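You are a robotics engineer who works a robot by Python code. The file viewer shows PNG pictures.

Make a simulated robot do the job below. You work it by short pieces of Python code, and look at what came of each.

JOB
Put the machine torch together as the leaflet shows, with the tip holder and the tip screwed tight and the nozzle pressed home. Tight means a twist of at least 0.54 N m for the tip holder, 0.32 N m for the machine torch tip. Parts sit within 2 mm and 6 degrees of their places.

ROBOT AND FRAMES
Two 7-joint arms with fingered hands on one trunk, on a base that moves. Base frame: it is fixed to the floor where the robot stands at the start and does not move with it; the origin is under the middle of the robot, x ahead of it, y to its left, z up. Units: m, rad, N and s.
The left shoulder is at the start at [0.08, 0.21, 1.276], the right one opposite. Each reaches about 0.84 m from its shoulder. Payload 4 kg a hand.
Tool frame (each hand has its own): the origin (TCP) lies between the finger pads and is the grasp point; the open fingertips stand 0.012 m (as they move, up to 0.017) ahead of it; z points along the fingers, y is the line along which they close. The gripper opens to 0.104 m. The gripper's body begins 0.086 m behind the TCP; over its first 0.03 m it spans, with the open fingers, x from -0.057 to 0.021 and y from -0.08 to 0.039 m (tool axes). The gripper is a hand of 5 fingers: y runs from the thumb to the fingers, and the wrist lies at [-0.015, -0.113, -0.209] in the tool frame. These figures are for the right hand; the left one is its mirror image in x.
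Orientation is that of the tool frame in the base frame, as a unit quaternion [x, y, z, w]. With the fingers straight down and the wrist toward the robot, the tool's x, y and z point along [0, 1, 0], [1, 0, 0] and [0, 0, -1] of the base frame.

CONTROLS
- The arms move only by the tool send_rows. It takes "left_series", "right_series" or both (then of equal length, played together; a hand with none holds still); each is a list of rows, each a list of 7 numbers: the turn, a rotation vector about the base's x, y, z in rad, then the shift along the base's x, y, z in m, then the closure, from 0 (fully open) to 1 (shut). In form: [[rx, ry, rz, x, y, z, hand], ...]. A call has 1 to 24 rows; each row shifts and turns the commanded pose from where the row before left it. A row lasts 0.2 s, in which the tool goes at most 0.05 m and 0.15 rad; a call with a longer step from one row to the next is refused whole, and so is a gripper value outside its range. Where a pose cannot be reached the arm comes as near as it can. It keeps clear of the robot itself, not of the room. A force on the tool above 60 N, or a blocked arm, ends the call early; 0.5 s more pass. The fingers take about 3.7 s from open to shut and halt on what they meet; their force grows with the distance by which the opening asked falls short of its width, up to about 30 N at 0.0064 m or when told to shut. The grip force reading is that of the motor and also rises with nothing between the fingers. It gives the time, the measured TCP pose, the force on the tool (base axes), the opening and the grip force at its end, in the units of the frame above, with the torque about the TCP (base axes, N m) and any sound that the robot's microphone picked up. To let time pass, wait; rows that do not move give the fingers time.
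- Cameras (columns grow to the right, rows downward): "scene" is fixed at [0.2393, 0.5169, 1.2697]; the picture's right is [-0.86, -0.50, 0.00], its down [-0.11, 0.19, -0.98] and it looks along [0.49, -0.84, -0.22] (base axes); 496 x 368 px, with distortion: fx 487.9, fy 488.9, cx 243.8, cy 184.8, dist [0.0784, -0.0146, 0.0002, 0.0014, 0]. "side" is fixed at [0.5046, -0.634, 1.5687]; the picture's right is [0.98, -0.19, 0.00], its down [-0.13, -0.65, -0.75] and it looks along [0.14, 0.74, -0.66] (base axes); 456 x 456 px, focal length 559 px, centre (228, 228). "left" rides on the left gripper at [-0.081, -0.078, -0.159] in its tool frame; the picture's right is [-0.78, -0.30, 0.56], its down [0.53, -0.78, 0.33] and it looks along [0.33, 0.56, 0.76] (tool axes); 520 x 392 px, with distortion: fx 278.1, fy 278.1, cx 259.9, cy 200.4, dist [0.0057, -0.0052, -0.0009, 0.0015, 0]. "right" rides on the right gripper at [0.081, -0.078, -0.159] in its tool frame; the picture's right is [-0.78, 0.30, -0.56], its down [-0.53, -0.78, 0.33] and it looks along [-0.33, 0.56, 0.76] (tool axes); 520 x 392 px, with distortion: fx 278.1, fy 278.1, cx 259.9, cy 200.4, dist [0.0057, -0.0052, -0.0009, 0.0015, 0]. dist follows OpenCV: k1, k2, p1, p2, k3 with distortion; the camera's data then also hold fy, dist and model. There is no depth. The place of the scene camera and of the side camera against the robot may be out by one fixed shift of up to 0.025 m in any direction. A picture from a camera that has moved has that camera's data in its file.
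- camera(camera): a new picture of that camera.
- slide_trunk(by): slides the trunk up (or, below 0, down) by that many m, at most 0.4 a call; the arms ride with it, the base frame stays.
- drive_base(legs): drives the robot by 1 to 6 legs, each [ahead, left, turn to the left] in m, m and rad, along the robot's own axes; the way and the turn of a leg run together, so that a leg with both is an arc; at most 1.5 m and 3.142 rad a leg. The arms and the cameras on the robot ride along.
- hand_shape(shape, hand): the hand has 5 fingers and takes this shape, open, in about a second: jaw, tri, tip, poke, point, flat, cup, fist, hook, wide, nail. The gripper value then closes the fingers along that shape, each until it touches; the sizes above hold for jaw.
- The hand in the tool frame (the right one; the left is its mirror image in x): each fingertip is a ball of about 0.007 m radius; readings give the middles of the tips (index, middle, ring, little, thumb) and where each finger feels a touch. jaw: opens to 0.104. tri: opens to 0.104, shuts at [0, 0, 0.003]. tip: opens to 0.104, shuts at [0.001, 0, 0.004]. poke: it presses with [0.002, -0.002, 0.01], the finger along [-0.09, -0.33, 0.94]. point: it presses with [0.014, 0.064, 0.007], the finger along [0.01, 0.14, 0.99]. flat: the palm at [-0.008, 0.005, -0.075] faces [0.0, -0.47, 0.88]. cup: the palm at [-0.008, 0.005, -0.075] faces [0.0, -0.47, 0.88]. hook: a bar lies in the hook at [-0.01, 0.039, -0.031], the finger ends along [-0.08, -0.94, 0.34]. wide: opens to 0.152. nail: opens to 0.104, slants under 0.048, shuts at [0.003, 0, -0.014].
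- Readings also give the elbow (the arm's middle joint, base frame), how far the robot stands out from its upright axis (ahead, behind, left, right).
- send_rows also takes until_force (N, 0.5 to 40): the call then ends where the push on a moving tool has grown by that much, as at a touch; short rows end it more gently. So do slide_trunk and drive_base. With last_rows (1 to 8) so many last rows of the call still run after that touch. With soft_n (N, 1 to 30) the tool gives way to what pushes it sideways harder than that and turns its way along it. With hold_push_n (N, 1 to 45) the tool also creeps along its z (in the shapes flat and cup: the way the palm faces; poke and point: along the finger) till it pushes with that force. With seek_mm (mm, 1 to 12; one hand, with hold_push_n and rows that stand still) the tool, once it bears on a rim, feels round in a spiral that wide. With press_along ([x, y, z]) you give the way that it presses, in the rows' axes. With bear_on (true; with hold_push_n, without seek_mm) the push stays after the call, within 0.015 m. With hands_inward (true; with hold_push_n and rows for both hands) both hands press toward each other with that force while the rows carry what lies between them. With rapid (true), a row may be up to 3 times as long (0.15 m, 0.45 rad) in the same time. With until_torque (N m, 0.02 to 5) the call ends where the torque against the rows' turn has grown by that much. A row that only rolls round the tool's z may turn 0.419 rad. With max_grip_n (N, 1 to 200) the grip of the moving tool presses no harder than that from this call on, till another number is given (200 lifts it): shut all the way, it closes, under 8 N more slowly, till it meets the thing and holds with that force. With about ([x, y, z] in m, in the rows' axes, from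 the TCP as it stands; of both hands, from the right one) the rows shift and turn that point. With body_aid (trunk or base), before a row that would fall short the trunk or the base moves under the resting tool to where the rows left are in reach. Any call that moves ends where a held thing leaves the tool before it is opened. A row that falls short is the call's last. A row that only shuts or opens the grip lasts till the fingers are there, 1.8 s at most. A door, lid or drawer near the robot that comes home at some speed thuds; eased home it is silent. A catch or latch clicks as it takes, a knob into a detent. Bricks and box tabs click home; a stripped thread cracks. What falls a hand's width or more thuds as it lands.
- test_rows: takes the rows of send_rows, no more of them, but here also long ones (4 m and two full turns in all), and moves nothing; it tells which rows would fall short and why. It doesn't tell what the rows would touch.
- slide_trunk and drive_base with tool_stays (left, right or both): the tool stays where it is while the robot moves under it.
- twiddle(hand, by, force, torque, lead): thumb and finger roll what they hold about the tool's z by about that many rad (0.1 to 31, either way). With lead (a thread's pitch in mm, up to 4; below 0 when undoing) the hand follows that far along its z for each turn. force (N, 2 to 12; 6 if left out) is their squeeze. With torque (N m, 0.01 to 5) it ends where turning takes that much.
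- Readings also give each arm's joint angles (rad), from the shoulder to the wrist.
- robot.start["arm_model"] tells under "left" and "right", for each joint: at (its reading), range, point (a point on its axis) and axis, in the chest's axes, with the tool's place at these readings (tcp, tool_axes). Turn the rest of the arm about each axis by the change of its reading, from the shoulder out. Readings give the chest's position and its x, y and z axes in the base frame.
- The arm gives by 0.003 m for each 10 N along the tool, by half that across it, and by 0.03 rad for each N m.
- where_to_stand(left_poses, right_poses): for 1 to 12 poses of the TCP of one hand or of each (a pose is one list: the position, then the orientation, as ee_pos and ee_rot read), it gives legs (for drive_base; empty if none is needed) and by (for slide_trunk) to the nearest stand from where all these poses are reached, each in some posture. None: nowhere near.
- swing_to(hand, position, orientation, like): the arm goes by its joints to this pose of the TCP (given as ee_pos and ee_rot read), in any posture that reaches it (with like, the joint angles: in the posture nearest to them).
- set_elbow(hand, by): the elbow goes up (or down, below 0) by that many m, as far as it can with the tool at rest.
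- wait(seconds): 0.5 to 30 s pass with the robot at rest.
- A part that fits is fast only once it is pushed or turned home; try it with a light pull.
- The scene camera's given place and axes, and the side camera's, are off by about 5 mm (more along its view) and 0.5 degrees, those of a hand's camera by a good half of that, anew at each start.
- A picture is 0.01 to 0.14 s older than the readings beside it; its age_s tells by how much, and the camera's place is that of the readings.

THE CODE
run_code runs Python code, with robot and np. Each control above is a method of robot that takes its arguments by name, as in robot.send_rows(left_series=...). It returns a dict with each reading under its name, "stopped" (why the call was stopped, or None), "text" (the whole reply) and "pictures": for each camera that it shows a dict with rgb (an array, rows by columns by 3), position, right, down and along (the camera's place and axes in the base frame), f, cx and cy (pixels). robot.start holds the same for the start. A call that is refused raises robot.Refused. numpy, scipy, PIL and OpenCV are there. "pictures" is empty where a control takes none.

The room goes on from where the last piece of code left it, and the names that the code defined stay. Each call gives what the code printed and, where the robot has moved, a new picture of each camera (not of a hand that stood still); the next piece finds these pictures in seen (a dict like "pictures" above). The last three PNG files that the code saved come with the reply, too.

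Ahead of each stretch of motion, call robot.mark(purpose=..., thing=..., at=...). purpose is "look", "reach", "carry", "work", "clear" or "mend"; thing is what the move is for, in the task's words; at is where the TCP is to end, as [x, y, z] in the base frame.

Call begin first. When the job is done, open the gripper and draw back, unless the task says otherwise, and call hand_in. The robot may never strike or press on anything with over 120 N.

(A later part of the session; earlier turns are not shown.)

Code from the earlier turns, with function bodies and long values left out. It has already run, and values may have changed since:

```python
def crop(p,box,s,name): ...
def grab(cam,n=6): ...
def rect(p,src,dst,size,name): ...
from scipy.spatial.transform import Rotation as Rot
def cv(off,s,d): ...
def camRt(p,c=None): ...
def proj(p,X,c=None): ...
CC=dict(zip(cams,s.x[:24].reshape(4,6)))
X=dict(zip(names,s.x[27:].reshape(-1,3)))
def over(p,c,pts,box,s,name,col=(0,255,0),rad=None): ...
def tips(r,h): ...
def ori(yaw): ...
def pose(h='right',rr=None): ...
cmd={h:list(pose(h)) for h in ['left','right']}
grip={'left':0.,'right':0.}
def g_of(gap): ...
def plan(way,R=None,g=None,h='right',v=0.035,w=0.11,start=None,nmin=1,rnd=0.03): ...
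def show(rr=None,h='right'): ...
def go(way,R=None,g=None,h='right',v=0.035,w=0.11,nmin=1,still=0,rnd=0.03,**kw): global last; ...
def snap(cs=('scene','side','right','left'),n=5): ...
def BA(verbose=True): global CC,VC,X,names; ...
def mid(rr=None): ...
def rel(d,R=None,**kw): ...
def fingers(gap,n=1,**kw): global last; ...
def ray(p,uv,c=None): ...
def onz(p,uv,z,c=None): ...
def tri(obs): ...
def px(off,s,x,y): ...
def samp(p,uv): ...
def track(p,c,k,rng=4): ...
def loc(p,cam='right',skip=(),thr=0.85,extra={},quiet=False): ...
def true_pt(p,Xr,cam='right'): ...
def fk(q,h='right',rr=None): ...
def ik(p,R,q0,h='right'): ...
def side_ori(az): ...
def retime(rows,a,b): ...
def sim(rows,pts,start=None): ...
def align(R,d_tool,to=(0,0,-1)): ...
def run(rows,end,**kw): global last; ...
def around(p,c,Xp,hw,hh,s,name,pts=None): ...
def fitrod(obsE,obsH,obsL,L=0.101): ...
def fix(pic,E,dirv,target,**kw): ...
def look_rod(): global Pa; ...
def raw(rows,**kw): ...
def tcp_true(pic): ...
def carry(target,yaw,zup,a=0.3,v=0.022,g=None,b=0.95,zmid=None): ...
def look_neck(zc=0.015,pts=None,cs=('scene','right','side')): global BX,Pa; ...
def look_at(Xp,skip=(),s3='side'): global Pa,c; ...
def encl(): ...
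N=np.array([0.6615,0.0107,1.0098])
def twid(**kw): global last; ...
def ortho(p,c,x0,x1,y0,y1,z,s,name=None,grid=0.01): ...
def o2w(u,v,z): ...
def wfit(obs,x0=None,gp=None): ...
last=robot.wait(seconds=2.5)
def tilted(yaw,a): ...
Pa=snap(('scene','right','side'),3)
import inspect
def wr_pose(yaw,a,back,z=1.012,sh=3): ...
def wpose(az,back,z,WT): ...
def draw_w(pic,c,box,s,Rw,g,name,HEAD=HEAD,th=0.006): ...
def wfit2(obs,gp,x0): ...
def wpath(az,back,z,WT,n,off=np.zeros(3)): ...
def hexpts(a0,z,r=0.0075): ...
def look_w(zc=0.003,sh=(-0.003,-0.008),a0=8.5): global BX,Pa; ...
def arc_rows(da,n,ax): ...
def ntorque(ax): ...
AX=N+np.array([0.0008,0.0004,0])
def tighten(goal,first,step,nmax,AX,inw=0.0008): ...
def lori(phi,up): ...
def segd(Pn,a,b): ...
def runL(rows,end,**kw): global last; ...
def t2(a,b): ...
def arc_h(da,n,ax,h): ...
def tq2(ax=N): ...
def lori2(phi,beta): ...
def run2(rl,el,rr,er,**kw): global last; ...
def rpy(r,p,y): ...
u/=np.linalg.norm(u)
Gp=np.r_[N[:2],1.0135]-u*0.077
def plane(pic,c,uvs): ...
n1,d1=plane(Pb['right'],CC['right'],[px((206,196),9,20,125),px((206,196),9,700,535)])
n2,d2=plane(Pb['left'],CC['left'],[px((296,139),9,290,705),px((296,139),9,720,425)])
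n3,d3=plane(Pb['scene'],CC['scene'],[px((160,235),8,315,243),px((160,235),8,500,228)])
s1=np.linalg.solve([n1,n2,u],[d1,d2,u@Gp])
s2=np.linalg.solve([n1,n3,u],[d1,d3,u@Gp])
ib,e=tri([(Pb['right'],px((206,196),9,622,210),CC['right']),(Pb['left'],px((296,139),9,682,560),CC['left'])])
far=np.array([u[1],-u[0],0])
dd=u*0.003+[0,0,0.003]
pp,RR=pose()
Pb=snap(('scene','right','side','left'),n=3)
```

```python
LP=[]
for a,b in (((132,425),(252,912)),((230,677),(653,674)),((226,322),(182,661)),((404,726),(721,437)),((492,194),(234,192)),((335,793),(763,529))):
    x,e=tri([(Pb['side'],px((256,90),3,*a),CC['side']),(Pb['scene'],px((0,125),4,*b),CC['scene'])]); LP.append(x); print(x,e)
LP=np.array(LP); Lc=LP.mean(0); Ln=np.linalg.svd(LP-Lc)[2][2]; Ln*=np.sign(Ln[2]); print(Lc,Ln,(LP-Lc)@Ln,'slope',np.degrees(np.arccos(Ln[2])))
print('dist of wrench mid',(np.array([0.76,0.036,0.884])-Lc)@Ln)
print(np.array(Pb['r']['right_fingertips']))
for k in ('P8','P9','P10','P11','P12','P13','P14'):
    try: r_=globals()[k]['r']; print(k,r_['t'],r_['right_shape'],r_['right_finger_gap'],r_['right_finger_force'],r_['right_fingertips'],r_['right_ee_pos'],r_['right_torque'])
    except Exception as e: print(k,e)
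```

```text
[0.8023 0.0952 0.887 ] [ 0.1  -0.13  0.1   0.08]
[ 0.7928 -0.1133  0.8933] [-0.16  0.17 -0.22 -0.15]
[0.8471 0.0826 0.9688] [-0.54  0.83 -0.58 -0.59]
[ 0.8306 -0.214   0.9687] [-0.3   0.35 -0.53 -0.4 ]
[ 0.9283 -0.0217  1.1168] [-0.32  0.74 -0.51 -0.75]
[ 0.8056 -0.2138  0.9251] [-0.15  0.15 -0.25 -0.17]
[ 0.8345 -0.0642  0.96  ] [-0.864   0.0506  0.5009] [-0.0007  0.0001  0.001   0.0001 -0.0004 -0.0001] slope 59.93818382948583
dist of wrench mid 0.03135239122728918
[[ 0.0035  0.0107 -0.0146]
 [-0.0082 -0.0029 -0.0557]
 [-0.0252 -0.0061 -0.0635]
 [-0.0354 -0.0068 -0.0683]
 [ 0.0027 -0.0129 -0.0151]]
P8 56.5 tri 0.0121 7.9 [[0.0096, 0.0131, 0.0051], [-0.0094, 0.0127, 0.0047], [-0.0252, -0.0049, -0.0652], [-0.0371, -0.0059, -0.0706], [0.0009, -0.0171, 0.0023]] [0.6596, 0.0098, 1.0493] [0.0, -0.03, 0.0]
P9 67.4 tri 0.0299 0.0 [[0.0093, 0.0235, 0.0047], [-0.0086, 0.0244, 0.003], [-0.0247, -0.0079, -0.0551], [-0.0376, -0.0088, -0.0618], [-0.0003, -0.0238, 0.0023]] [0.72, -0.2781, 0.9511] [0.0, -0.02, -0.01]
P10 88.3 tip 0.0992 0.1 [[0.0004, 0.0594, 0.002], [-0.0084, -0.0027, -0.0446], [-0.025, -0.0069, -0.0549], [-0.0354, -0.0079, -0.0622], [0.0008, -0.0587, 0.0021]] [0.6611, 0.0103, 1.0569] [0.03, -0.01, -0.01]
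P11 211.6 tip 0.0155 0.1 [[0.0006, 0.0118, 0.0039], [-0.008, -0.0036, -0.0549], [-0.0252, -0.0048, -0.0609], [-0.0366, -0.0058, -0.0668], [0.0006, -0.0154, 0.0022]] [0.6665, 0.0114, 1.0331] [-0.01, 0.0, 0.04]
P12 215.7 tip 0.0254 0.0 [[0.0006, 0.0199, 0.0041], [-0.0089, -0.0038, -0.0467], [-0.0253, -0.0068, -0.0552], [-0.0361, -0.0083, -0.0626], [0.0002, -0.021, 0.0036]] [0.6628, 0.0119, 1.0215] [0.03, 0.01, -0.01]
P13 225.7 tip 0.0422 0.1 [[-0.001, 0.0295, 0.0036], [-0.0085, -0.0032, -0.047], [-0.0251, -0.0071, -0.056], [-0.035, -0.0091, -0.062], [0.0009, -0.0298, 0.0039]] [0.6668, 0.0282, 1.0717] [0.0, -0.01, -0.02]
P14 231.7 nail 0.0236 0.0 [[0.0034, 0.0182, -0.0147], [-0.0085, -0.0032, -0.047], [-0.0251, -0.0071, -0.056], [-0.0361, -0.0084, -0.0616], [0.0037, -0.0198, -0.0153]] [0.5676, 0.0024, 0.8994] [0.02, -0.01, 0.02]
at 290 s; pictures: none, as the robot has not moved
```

```python
pl,Rl=cmd['left']; zL=Rl.apply([0,0,1])
for T,phi in (([0.42,0.22,0.99],-25),([0.43,0.25,0.98],-20),([0.40,0.20,0.97],-35)):
    rows,end=plan([pl-zL*0.07,T],lori2(phi,10),h='left',v=0.03,w=0.1,g=g_of(0.035))
    q=np.array(last['left_joint angles']); p_,R_=cmd['left']
    for r_ in rows:
        R_=Rot.from_rotvec(r_[:3])*R_; p_=p_+r_[3:6]; q,e=ik(p_,R_,q,'left')
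    print(T,phi,len(rows),q.round(2),round(e,3),fk(q,'left')[2][[3,5,6]].round(2).tolist(),robot.test_rows(left_series=rows)['text'][:250])
print(last['left_elbow'],last['right_elbow'])
```

```text
[0.42, 0.22, 0.99] -25 14 [-0.7   1.4   2.21  2.23 -0.39 -1.64  0.91] 0.0 [[0.3, 0.01, 1.24], [0.24, 0.29, 1.14], [0.29, 0.27, 1.09]] every row is in reach
left fingertips at the last pose, as now bent (base frame): [[0.423, 0.225, 0.983], [0.416, 0.211, 0.982], [0.407, 0.197, 0.988], [0.389, 0.189, 0.988], [0.422, 0.221, 0.998]]
[0.43, 0.25, 0.98] -20 16 [-0.63  1.37  2.21  2.18 -0.37 -1.61  0.95] 0.0 [[0.31, 0.02, 1.23], [0.25, 0.3, 1.13], [0.29, 0.28, 1.08]] every row is in reach
left fingertips at the last pose, as now bent (base frame): [[0.433, 0.255, 0.973], [0.427, 0.24, 0.972], [0.419, 0.226, 0.978], [0.402, 0.216, 0.979], [0.432, 0.251, 0.988]]
[0.4, 0.2, 0.97] -35 14 [-0.69  1.3   2.24  2.19 -0.39 -1.77  0.78] 0.0 [[0.3, 0.01, 1.21], [0.24, 0.29, 1.12], [0.28, 0.27, 1.07]] every row is in reach
left fingertips at the last pose, as now bent (base frame): [[0.403, 0.204, 0.963], [0.394, 0.191, 0.962], [0.383, 0.18, 0.968], [0.364, 0.174, 0.969], [0.402, 0.2, 0.978]]
[0.2043, -0.0611, 1.3065] [0.2932, -0.1251, 1.082]
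at 290 s; pictures: scene, side
```

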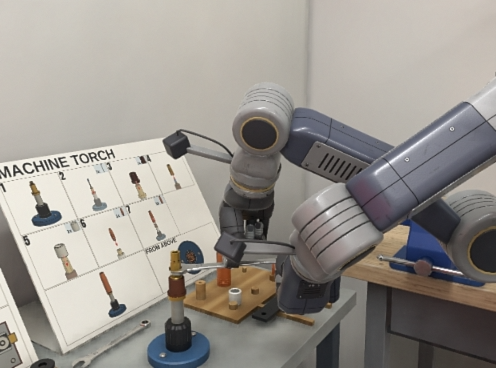

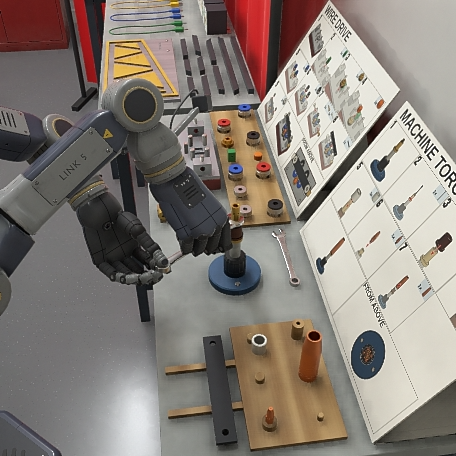

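```python
robot.mark(purpose='clear',thing='13 mm wrench',at=cmd['left'][0].tolist())
runL([[0]*6+[g_of(0.032)]]*2,cmd['left'])
tch=last.get('right_touch'); assert tch and tch[0] and tch[4] and last['right_finger_gap']>0.003
rows,end=arc_h(0.025,3,AX,'right'); dj=np.array([np.cos(np.radians(56.5)),np.sin(np.radians(56.5)),0])
rows+=[list(map(float,np.r_[0,0,0,-dj*s_,1.0])) for s_ in (0.002,0.004,0.005,0.005,0.005,0.004)]
end[0]=end[0]-dj*0.025
robot.mark(purpose='carry',thing='13 mm wrench',at=[0.567,0.0,0.876])
run(rows,end,until_force=4,max_grip_n=7)
Pb=snap(('scene','right'),n=2)
around(Pb['right'],CC['right'],mid(),130,70,4,'a.png')
```

```text
t 292.6 pos [ 0.5365 -0.0758  1.0147] rpy [ 21.29  88.85 147.29] F [0.2, 0.4, 0.0] T [0.0, 0.02, -0.02] gap 0.0311 gf 0.1 stop None
  idx [-0.0059, 0.0229, 0.0046] th [-0.0002, -0.0235, 0.003] q [-1.089, 1.634, 2.18, 1.672, -0.55, -1.166, 1.101]
   left_mean force [-0.56, -0.86, -0.33]
   right_mean force [1.12, -3.18, 0.2]
   right_touch [[0.0032, 0.0061, -0.0112], None, None, None, [-0.0009, -0.0082, -0.008]]
   left joints allow a turn about the tool's z of [1.396, -2.094]
 R: F [1.6, -3.8, 0.1] [0.6029, -0.0347, 1.0026]
t 295.4 pos [ 0.5911 -0.0587  1.0031] rpy [  6.33   8.91 -48.45] F [0.3, 0.1, 0.1] T [0.01, -0.03, 0.03] gap 0.0058 gf 7.0 stop None
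  idx [0.0042, 0.0089, -0.0141] th [0.0028, -0.0128, -0.0139] q [-0.328, 0.86, -0.15, 1.222, -0.34, -1.82, 1.203]
   right_touch [[0.0032, 0.0042, -0.0118], None, None, None, [0.0008, -0.0086, -0.0075]]
   right joints allow a turn about the tool's z of [1.047, -2.967]
a.png (137, 176, 397, 316) 4
at 295 s; pictures: scene, right, left, side, a.png
```

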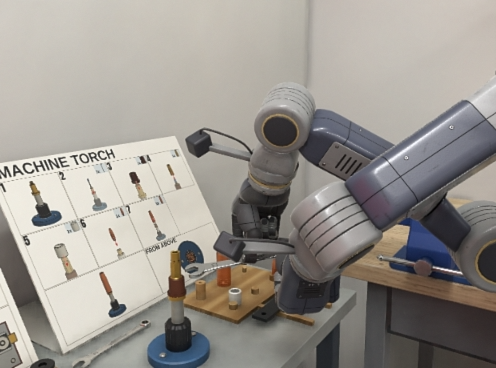

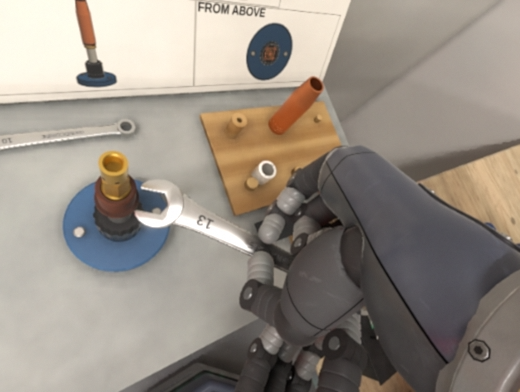

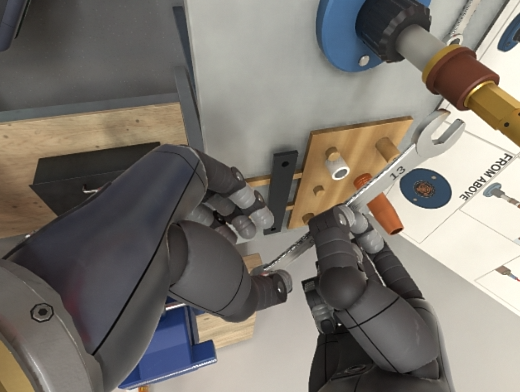

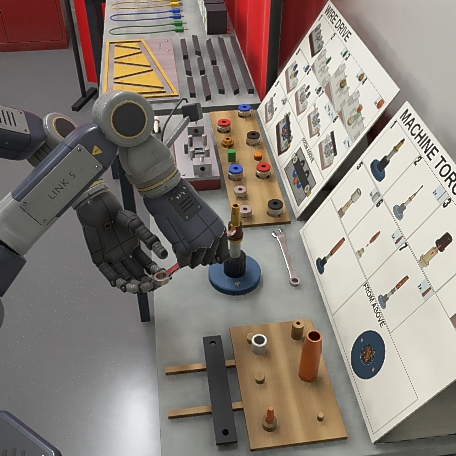

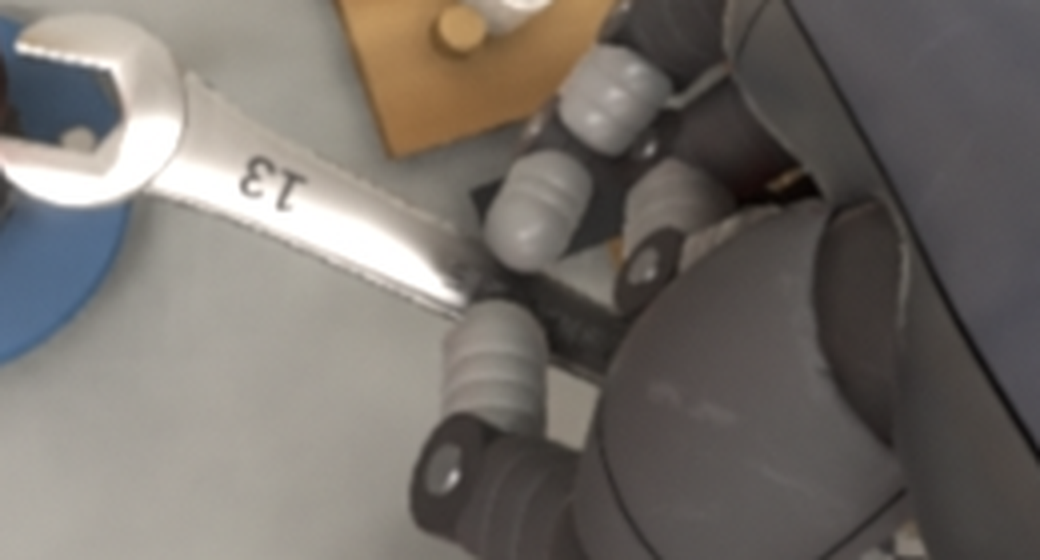

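```python
pl,Rl=cmd['left']; zL=Rl.apply([0,0,1])
rl,el=plan([pl-zL*0.08,[0.42,0.22,0.99]],lori2(-25,10),h='left',v=0.033,w=0.1)
rr,er=plan([[0.572,-0.04,0.98],[0.567,0.002,0.925],[0.567,0.002,0.894]],rpy(6,2,-5),v=0.016,w=0.085)
rr=[[0]*6+[1.0]]*4+retime(rr,0,0.9)
S=sim(rr,np.array([[0.088,0.003,0.004],[0.075,0.012,0.0],[-0.08,0,-0.02]])); dmin=np.linalg.norm(S[:,:2,:2]-N[:2],axis=2).min(1); print(len(rl),len(rr),dmin.round(3),S[:,:,2].min())
assert dmin.min()>0.011
run2(rl,el,rr,er)
Pb=snap(('scene','right','side'),n=2)
around(Pb['side'],CC['side'],np.array([0.565,0.0,0.895]),50,60,8,'c.png')
```

```text
13 16 [0.016 0.016 0.016 0.016 0.012 0.016 0.028 0.036 0.047 0.059 0.072 0.083 0.092 0.097 0.1   0.1  ] 0.8991125385588741
t 299.7 pos [0.5696 0.0052 0.8954] rpy [ 6.17  1.96 -4.68] F [-0.7, -0.6, 0.0] T [0.02, -0.02, -0.02] gap 0.0054 gf 7.1 stop None
  idx [0.0027, 0.0087, -0.0129] th [0.0024, -0.0135, -0.0153] q [-0.278, 0.548, -0.281, 1.304, -0.14, -1.279, 0.682]
   right_touch [[0.0029, 0.0046, -0.0109], None, None, None, [0.0, -0.008, -0.0064]]
   left joints allow a turn about the tool's z of [0.873, -1.396]
   right joints allow a turn about the tool's z of [1.396, -2.094]
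 L [0.4181, 0.22, 0.9894] [-0.1, 0.0, -0.2] 0.0308
c.png (128, 222, 228, 342) 8
at 300 s; pictures: scene, right, left, side, c.png
```

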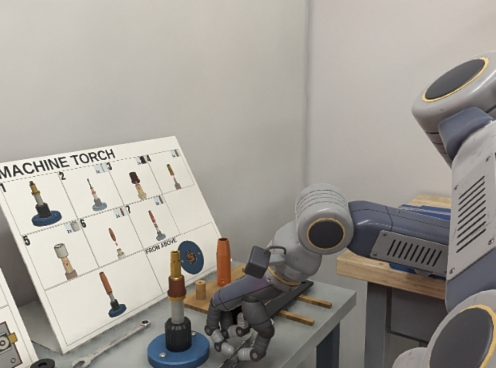

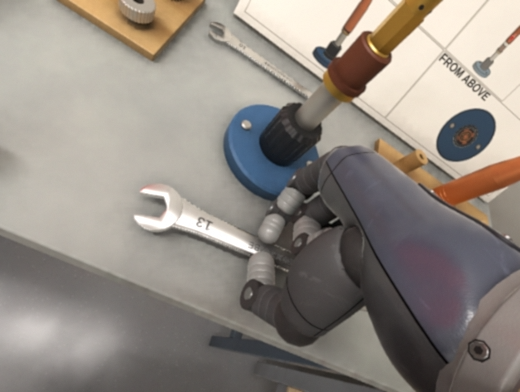

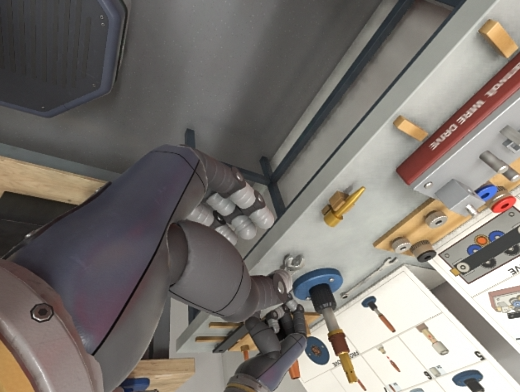

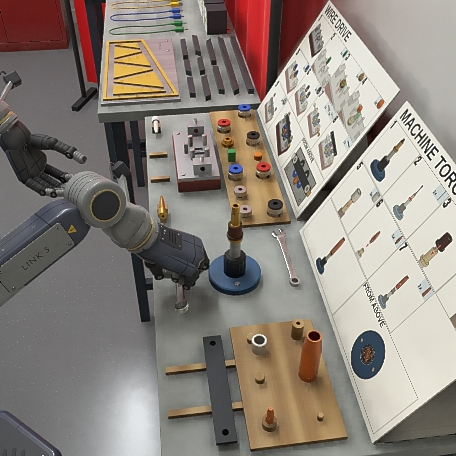

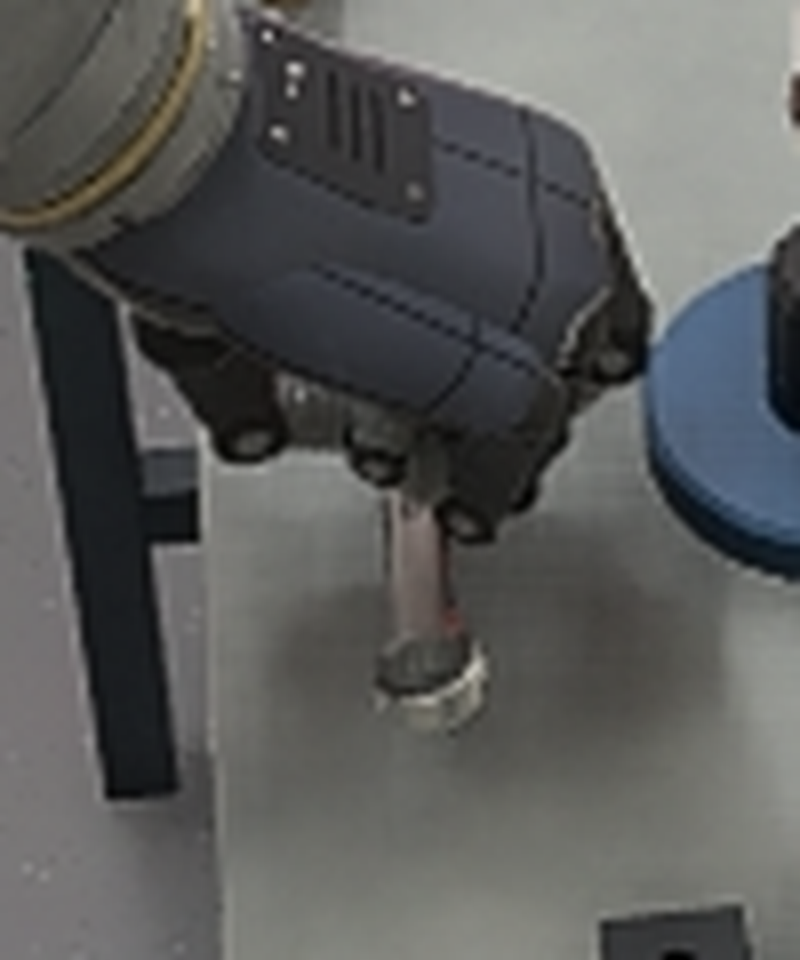

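```python
raw([[0,0,0,-0.0007,-0.0007,-0.005]]*3+[[0,0,0,0,0,-0.002]]*2+[[0,0,0,0,0,-0.001]],until_force=4)
assert pose()[0][2]<0.8795
robot.mark(purpose='clear',thing='13 mm wrench',at=[0.567,0.0,0.92])
fingers(0.026)
p=cmd['right'][0]; Dt=X['dif']; yv=ori(40).apply([0,1,0])
T=np.r_[Dt[:2]-yv[:2]*0.001,0.943]
robot.mark(purpose='reach',thing='diffuser',at=[float(T[0]),float(T[1]),0.909])
rows,end=plan([p+[0,0,0.05],[0.585,-0.09,0.95],T],ori(40),v=0.025,w=0.09,rnd=0.03); rows=retime(rows,0.2,0.95)
t_=robot.test_rows(right_series=rows)['text']; assert t_.startswith('every'),t_
run(rows,end)
Pb=snap(('scene','right','side'),n=4); c=loc(Pb['right'],skip=('ins','hold','dif'))
around(Pb['right'],c,Dt,45,40,12,'a.png',[Dt])
crop(Pb['right'],(200,0,520,200),3,'b.png')
around(Pb['side'],CC['side'],np.array([0.565,0.0,0.885]),50,70,7,'c.png',[[0.5663,0.0794,0.887],[0.5594,-0.0705,0.892]])
```

```text
t 301.3 pos [0.565  0.0022 0.8757] rpy [ 6.24  2.04 -4.68] F [-0.1, -0.4, 0.2] T [0.06, 0.01, -0.06] gap 0.0057 gf 6.2 stop None
  idx [0.0028, 0.0104, -0.0123] th [0.0024, -0.0135, -0.0153] q [-0.274, 0.518, -0.281, 1.281, -0.148, -1.227, 0.689]
   right_touch [[0.0027, 0.0048, -0.0108], None, None, None, [-0.0013, -0.008, -0.0072]]
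   right joints allow a turn about the tool's z of [1.396, -2.094]
t 302.8 pos [0.565  0.0019 0.8754] rpy [ 6.24  2.04 -4.68] F [-0.9, 0.3, 0.9] T [-0.02, -0.02, -0.01] gap 0.0258 gf 0.1 stop None
  idx [0.0027, 0.0199, -0.0137] th [0.0037, -0.0205, -0.0149] q [-0.274, 0.517, -0.281, 1.281, -0.148, -1.227, 0.689]
   left_mean force [0.17, 0.01, -0.01]
   right_mean force [-0.21, -0.06, -0.01]
   right joints allow a turn about the tool's z of [1.396, -2.094]
t 306.4 pos [ 0.6625 -0.1491  0.9418] rpy [ 0.21  0.1  40.2 ] F [0.2, -0.3, -0.9] T [0.0, 0.0, 0.01] gap 0.0258 gf 0.2 stop None
  idx [0.0026, 0.0201, -0.0133] th [0.0037, -0.0205, -0.0149] q [0.134, 0.88, -0.188, 0.922, 0.555, -1.285, -0.695]
   right joints allow a turn about the tool's z of [2.094, -0.698]
loc right [ 0.0002 -0.     -0.0012  0.      0.0001  0.0001] {'w8': [-0.0, -0.0], 'sm': [0.0, -0.0], 'peg1': [-0.6, 0.4], 'cpm': [0.8, -0.1]}
a.png (192, 221, 282, 301) 12
c.png (128, 216, 228, 356) 7
at 306 s; pictures: scene, right, side, a.png, b.png, c.png
```

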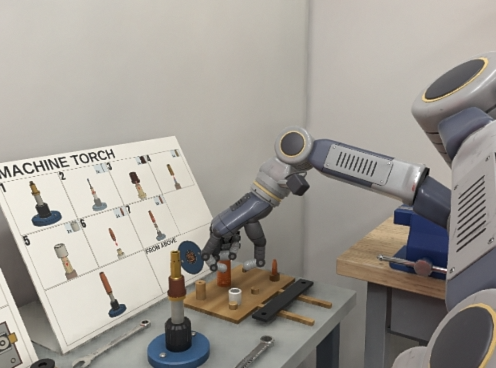

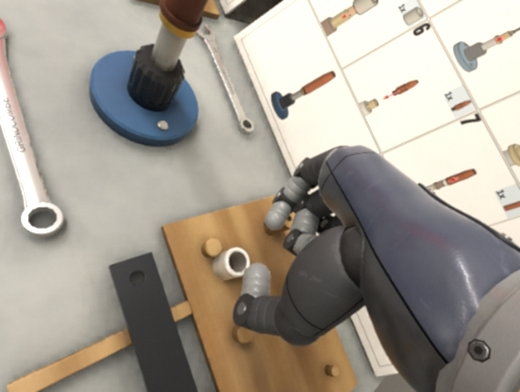

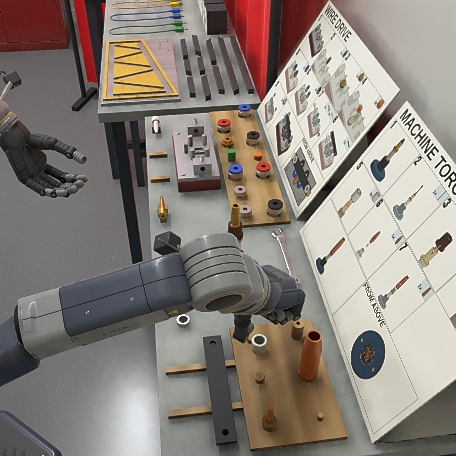

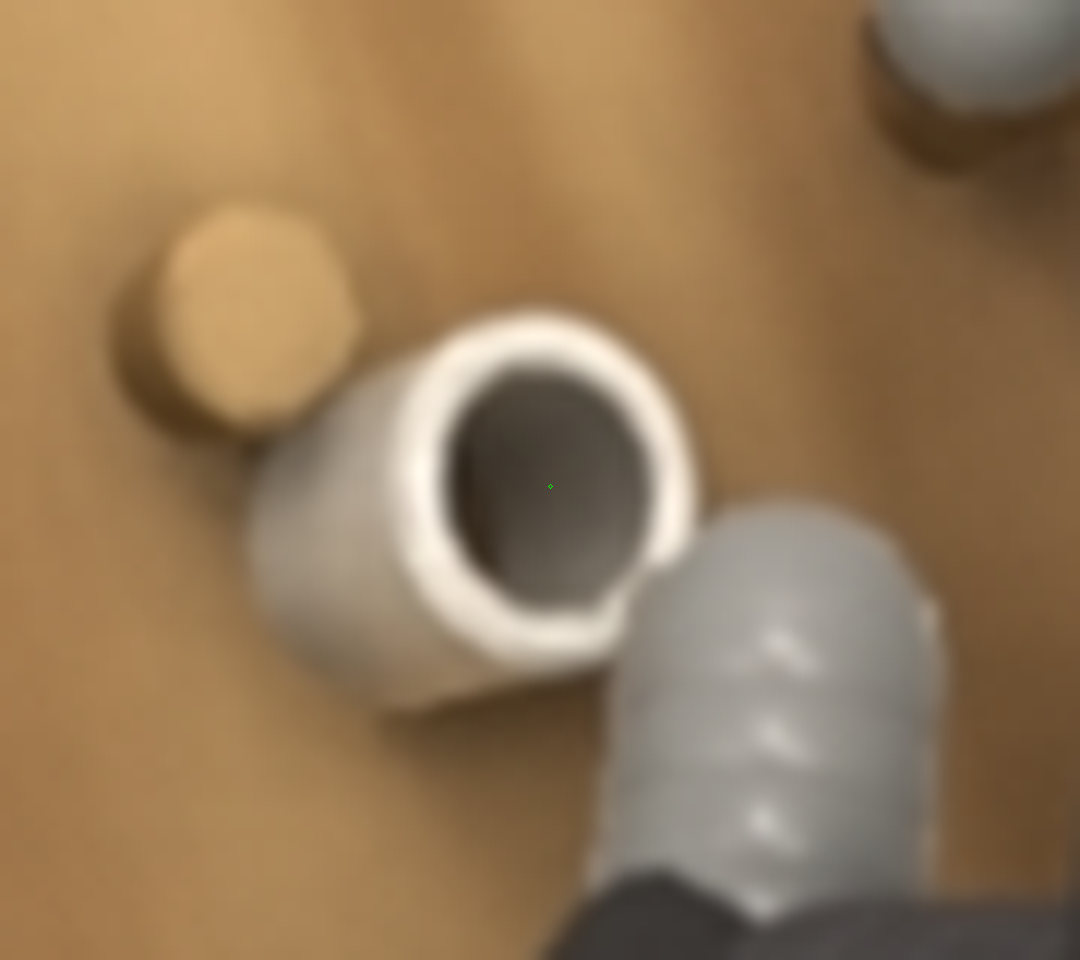

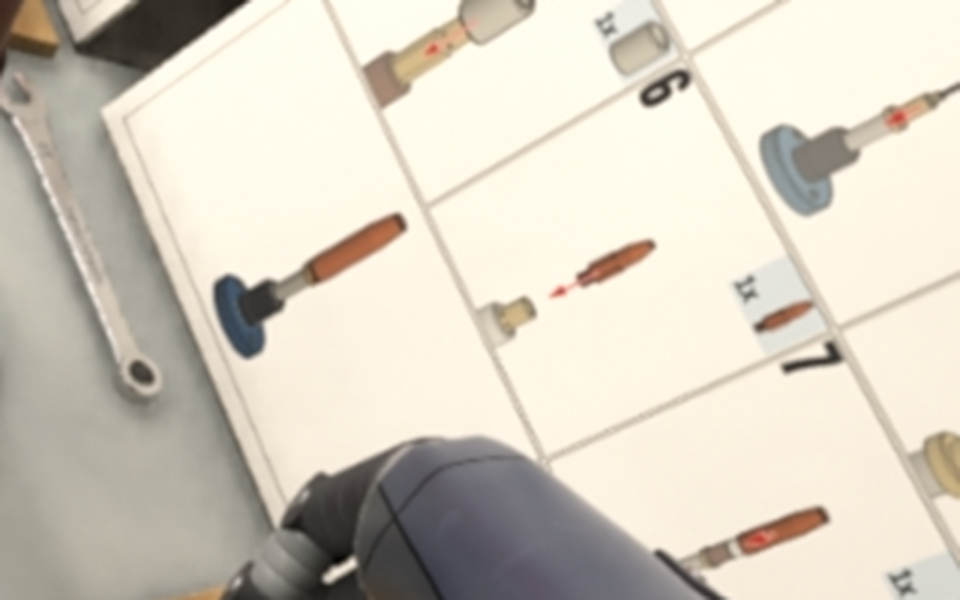

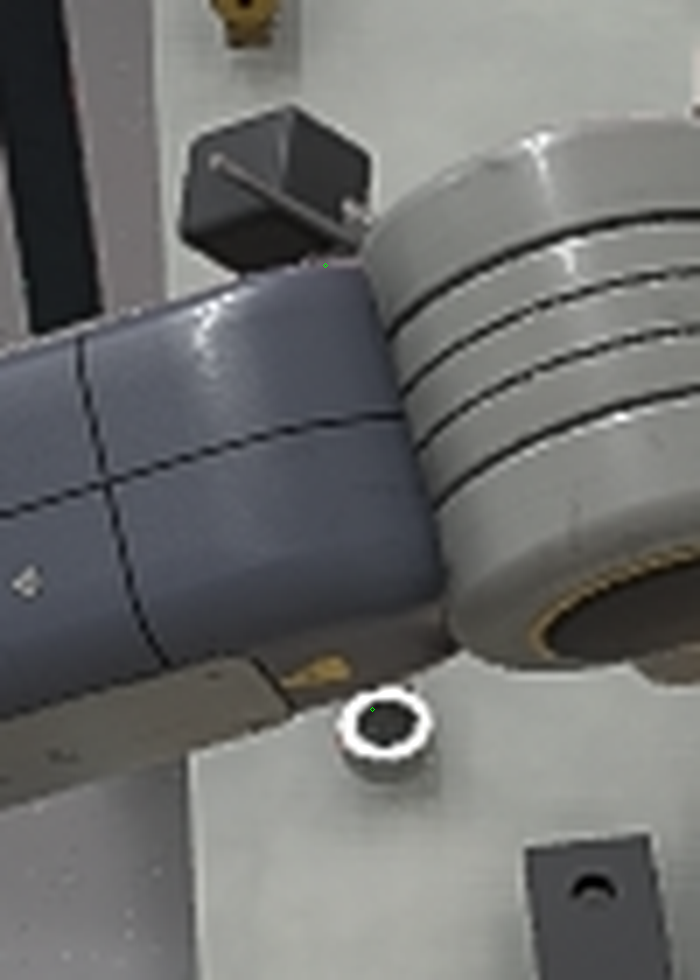

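```python
e=np.r_[Dt[:2]-yv[:2]*0.001,0.909]-tcp_true(Pb['right']); print(e)
last=robot.hand_shape(shape='tri',hand='right'); grip['right']=0
fingers(0.06,max_grip_n=6)
e[:2]*=0.7
rel(e,g=g_of(0.033),v=0.007)
Pb=snap(('scene','right','side'),n=3); c=loc(Pb['right'],skip=('ins','hold','dif','peg1','cpm')); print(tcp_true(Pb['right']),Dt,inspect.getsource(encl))
around(Pb['right'],c,Dt,55,50,9,'a.png',[Dt])
around(Pb['scene'],CC['scene'],Dt,35,25,14,'b.png',[Dt])
```

```text
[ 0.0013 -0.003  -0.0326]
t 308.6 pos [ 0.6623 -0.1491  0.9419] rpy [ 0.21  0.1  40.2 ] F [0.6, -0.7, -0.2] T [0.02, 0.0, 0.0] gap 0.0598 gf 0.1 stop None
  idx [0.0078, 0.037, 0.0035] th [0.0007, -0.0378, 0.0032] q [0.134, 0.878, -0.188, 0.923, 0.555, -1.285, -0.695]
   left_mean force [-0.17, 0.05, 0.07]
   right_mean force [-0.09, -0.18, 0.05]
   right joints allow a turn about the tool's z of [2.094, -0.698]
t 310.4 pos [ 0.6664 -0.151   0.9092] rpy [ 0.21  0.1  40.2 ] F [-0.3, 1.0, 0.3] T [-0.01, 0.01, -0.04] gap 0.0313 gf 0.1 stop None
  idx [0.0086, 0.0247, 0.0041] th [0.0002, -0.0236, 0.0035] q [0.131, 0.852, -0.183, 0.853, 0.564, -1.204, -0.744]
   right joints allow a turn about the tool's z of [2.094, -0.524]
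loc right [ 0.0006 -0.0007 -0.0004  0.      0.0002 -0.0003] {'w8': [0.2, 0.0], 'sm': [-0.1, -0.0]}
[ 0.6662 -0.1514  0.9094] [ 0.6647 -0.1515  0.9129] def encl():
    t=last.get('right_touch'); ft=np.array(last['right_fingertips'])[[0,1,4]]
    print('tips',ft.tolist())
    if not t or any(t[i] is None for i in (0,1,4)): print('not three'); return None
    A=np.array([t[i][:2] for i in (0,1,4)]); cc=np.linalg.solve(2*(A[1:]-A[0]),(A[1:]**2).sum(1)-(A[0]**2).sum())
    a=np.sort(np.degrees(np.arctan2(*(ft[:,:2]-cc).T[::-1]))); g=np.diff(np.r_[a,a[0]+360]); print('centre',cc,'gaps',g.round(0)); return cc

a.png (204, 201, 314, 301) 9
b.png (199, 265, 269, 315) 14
at 310 s; pictures: scene, right, side, a.png, b.png
```

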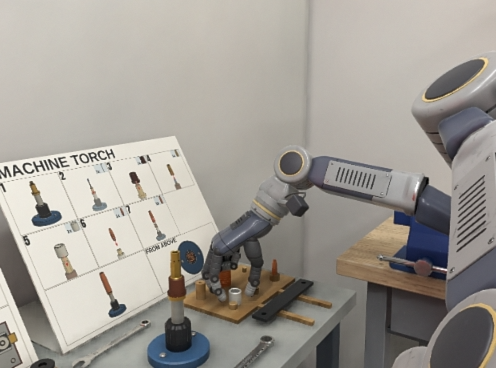

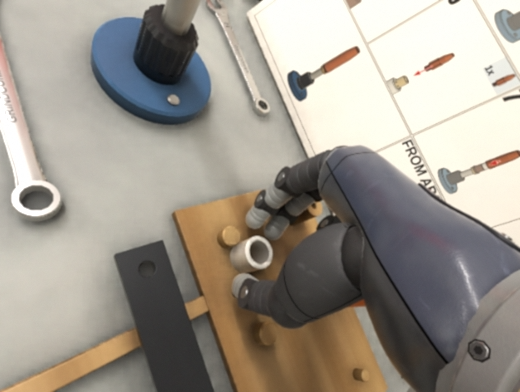

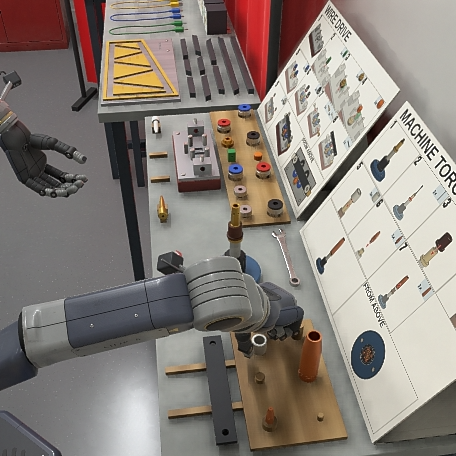

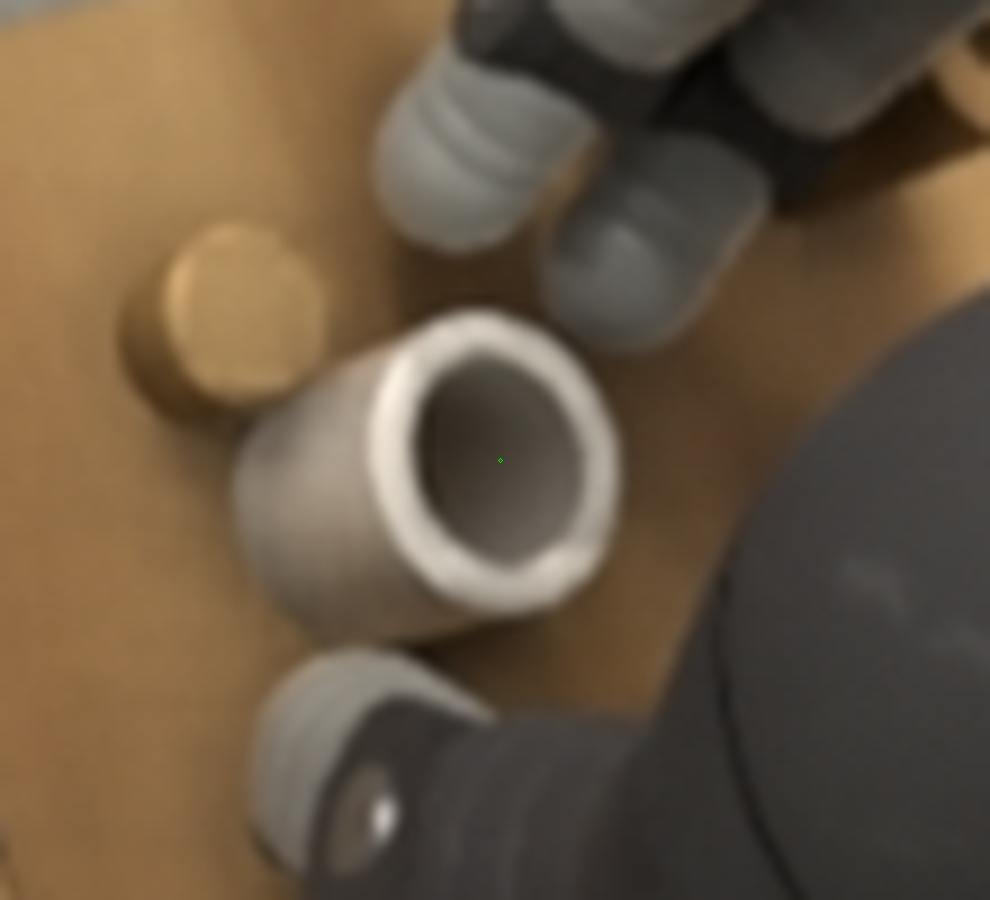

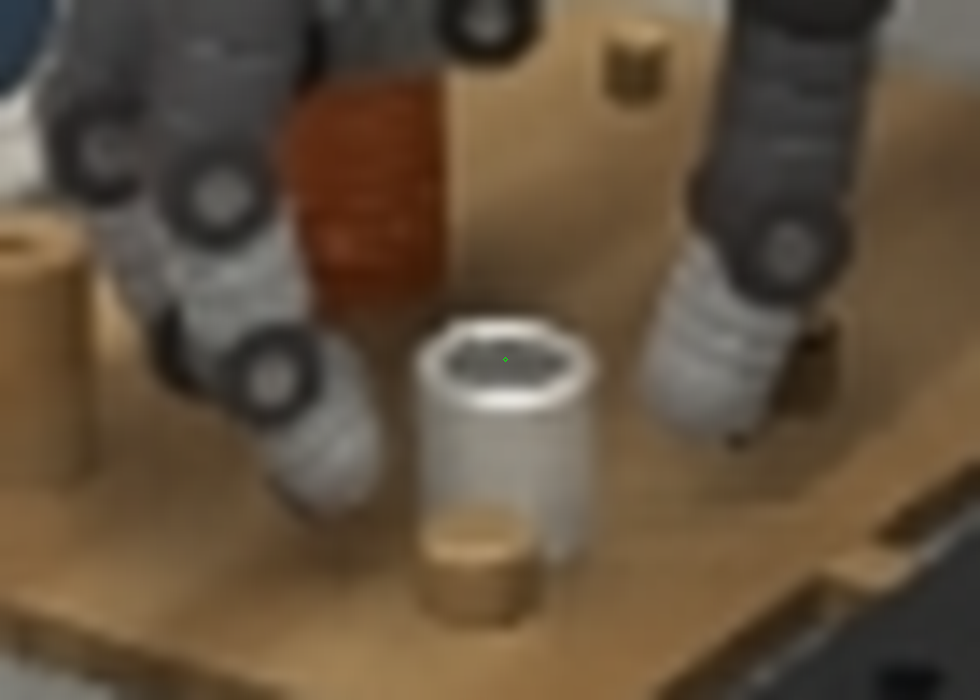

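```python
fingers(None,max_grip_n=6); cc=encl(); assert cc is not None
ax_t=np.array([0.0005,0.0005,0])
T=np.r_[N[:2],1.0625]-ori(40).apply(ax_t)
robot.mark(purpose='carry',thing='diffuser',at=[float(T[0]),float(T[1]),1.021])
carry(T,40,1.03,zmid=1.09)
look_neck(0.035,cs=('scene','right','left'))
```

```text
t 311.9 pos [ 0.6666 -0.1508  0.9094] rpy [ 0.21  0.1  40.2 ] F [0.3, 0.3, 0.3] T [0.01, -0.02, 0.02] gap 0.0154 gf 4.4 stop None
  idx [0.0096, 0.0131, 0.0043] th [0.0001, -0.0172, 0.0032] q [0.129, 0.853, -0.185, 0.853, 0.564, -1.204, -0.744]
   left_mean force [0.16, -0.17, 0.15]
   right_mean force [0.34, -0.14, 0.26]
   right_touch [[0.0052, 0.0095, 0.0042], [-0.0075, 0.0098, 0.0042], None, None, [0.0005, -0.0108, 0.0031]]
   right joints allow a turn about the tool's z of [2.094, -0.524]
tips [[0.0096, 0.0131, 0.0043], [-0.0094, 0.0152, 0.0041], [0.0001, -0.0172, 0.0032]]
centre [-0.0014  0.0003] gaps [135.  69. 156.]
t 316.0 pos [0.6619 0.0129 1.0636] rpy [ 0.1   0.05 40.2 ] F [0.2, 0.8, 0.3] T [0.0, -0.03, 0.0] gap 0.0167 gf 3.9 stop None
  idx [0.0096, 0.0131, 0.0043] th [0.0016, -0.017, 0.0032] q [-0.15, 1.129, -0.274, 0.911, 0.463, -1.391, -0.286]
   right_touch [[0.0056, 0.0091, 0.0041], [-0.0073, 0.0107, 0.0047], None, None, [0.0, -0.011, 0.0033]]
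   right joints allow a turn about the tool's z of [1.396, -0.698]
loc right [ 0.0002 -0.0013  0.0005  0.0003  0.0001  0.    ] {'sm': [0.0, 0.0]}
tcp [0.6623 0.0126 1.0639] cmd [0.6614 0.01   1.0625]
a.png (189, 214, 299, 304) 11
b.png (146, 212, 202, 280) 15
c.png (328, 358, 380, 418) 16
at 316 s; pictures: scene, right, side, a.png, b.png, c.png
```

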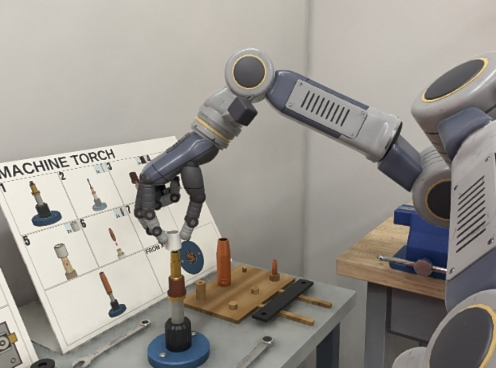

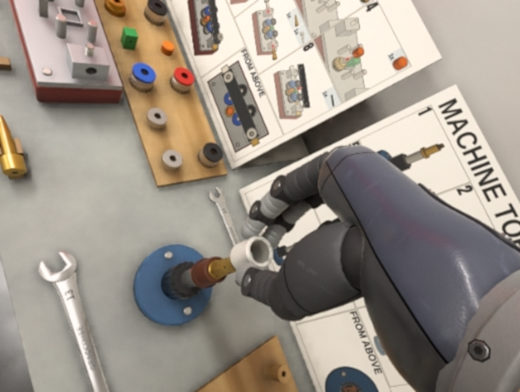

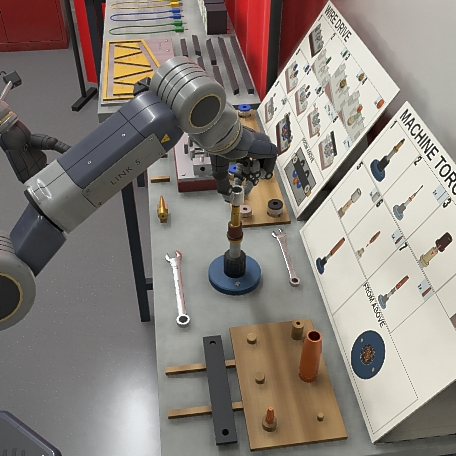

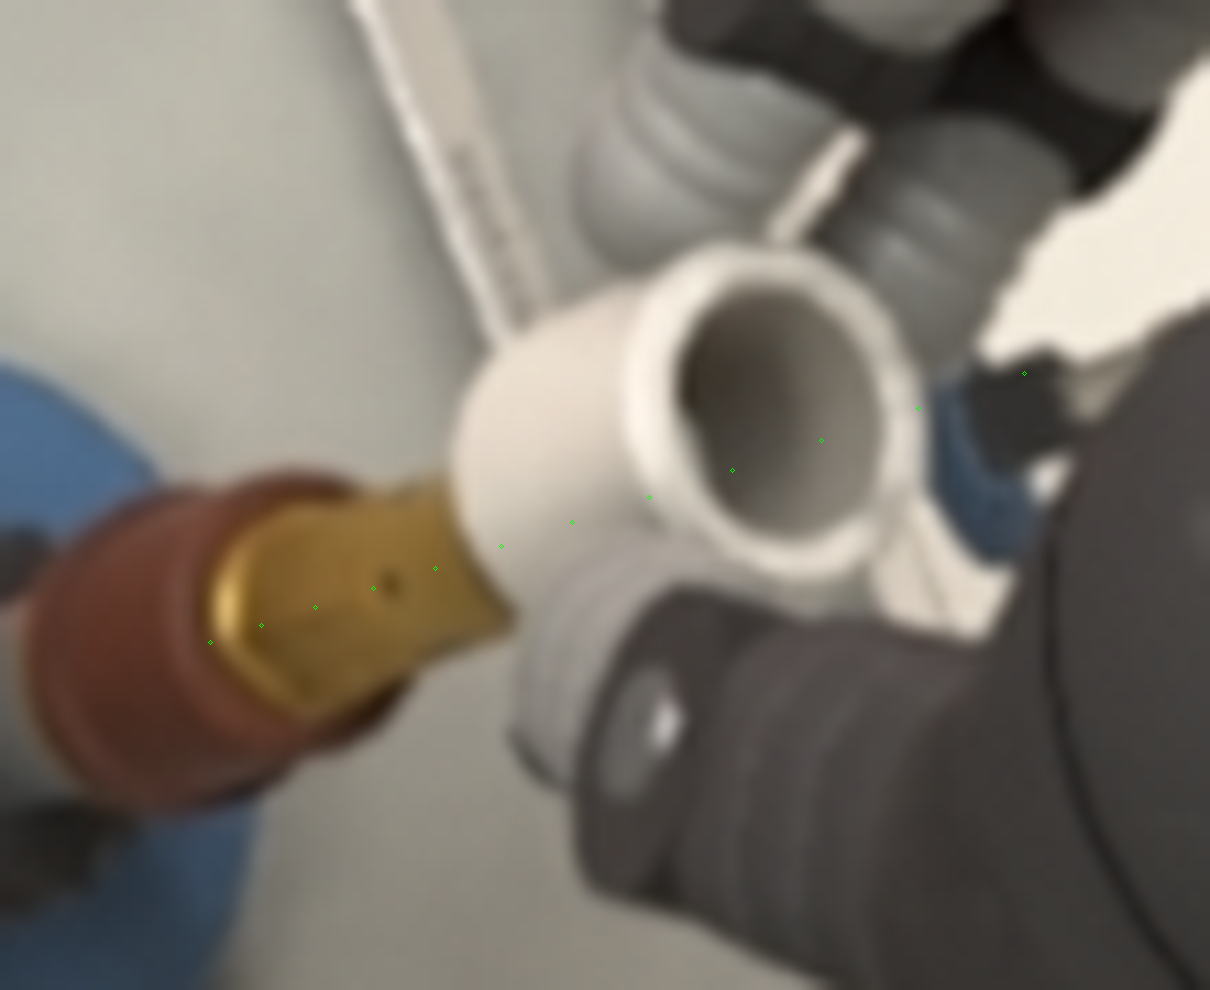

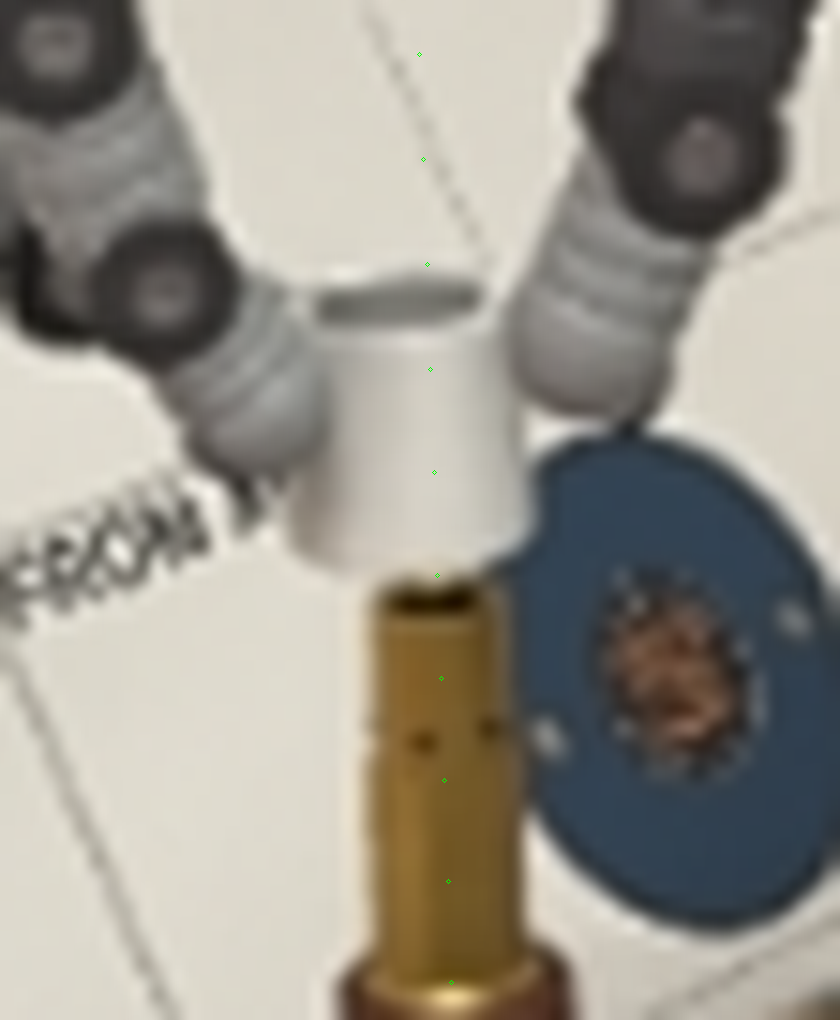

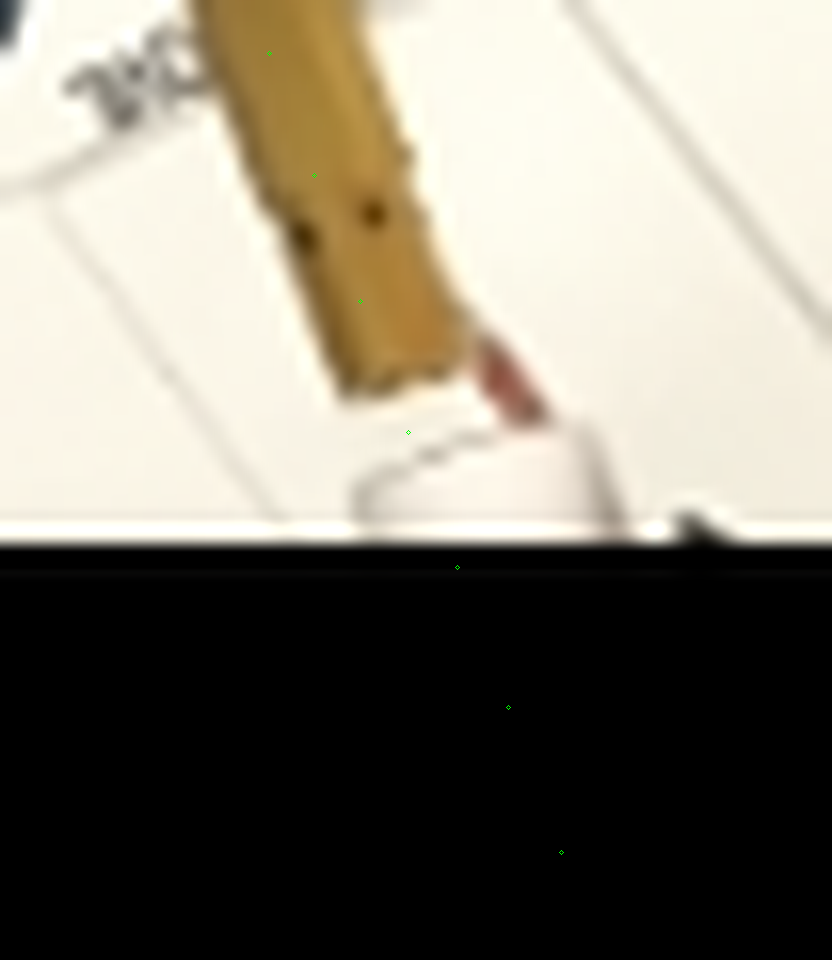

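```python
def obs(**kw): return [(Pa[k],px(BX[k][0][:2],BX[k][1],*v),Pa[k].get('c',CC[k]) if k=='right' else CC[k]) for k,v in kw.items()]
top,e=tri(obs(right=(782,412),scene=(400,303))); print(top,e,top-N)
bot,e=tri(obs(right=(590,478),scene=(412,535))); print(bot,e,bot-N)
Ps=grab('side',5); around(Ps,CC['side'],N+[0,0,0.035],22,26,18,'c.png',[N+[0,0,z] for z in np.arange(-0.03,0.081,0.01)]+[top,bot])
```

```text
[0.6623 0.0131 1.0664] [ 0.14 -0.15  0.36  0.21] [0.0008 0.0024 0.0566]
[0.6616 0.0133 1.0443] [ 0.17 -0.19  0.43  0.22] [0.0001 0.0026 0.0345]
c.png (213, 175, 257, 227) 18
at 316 s; pictures: c.png
```

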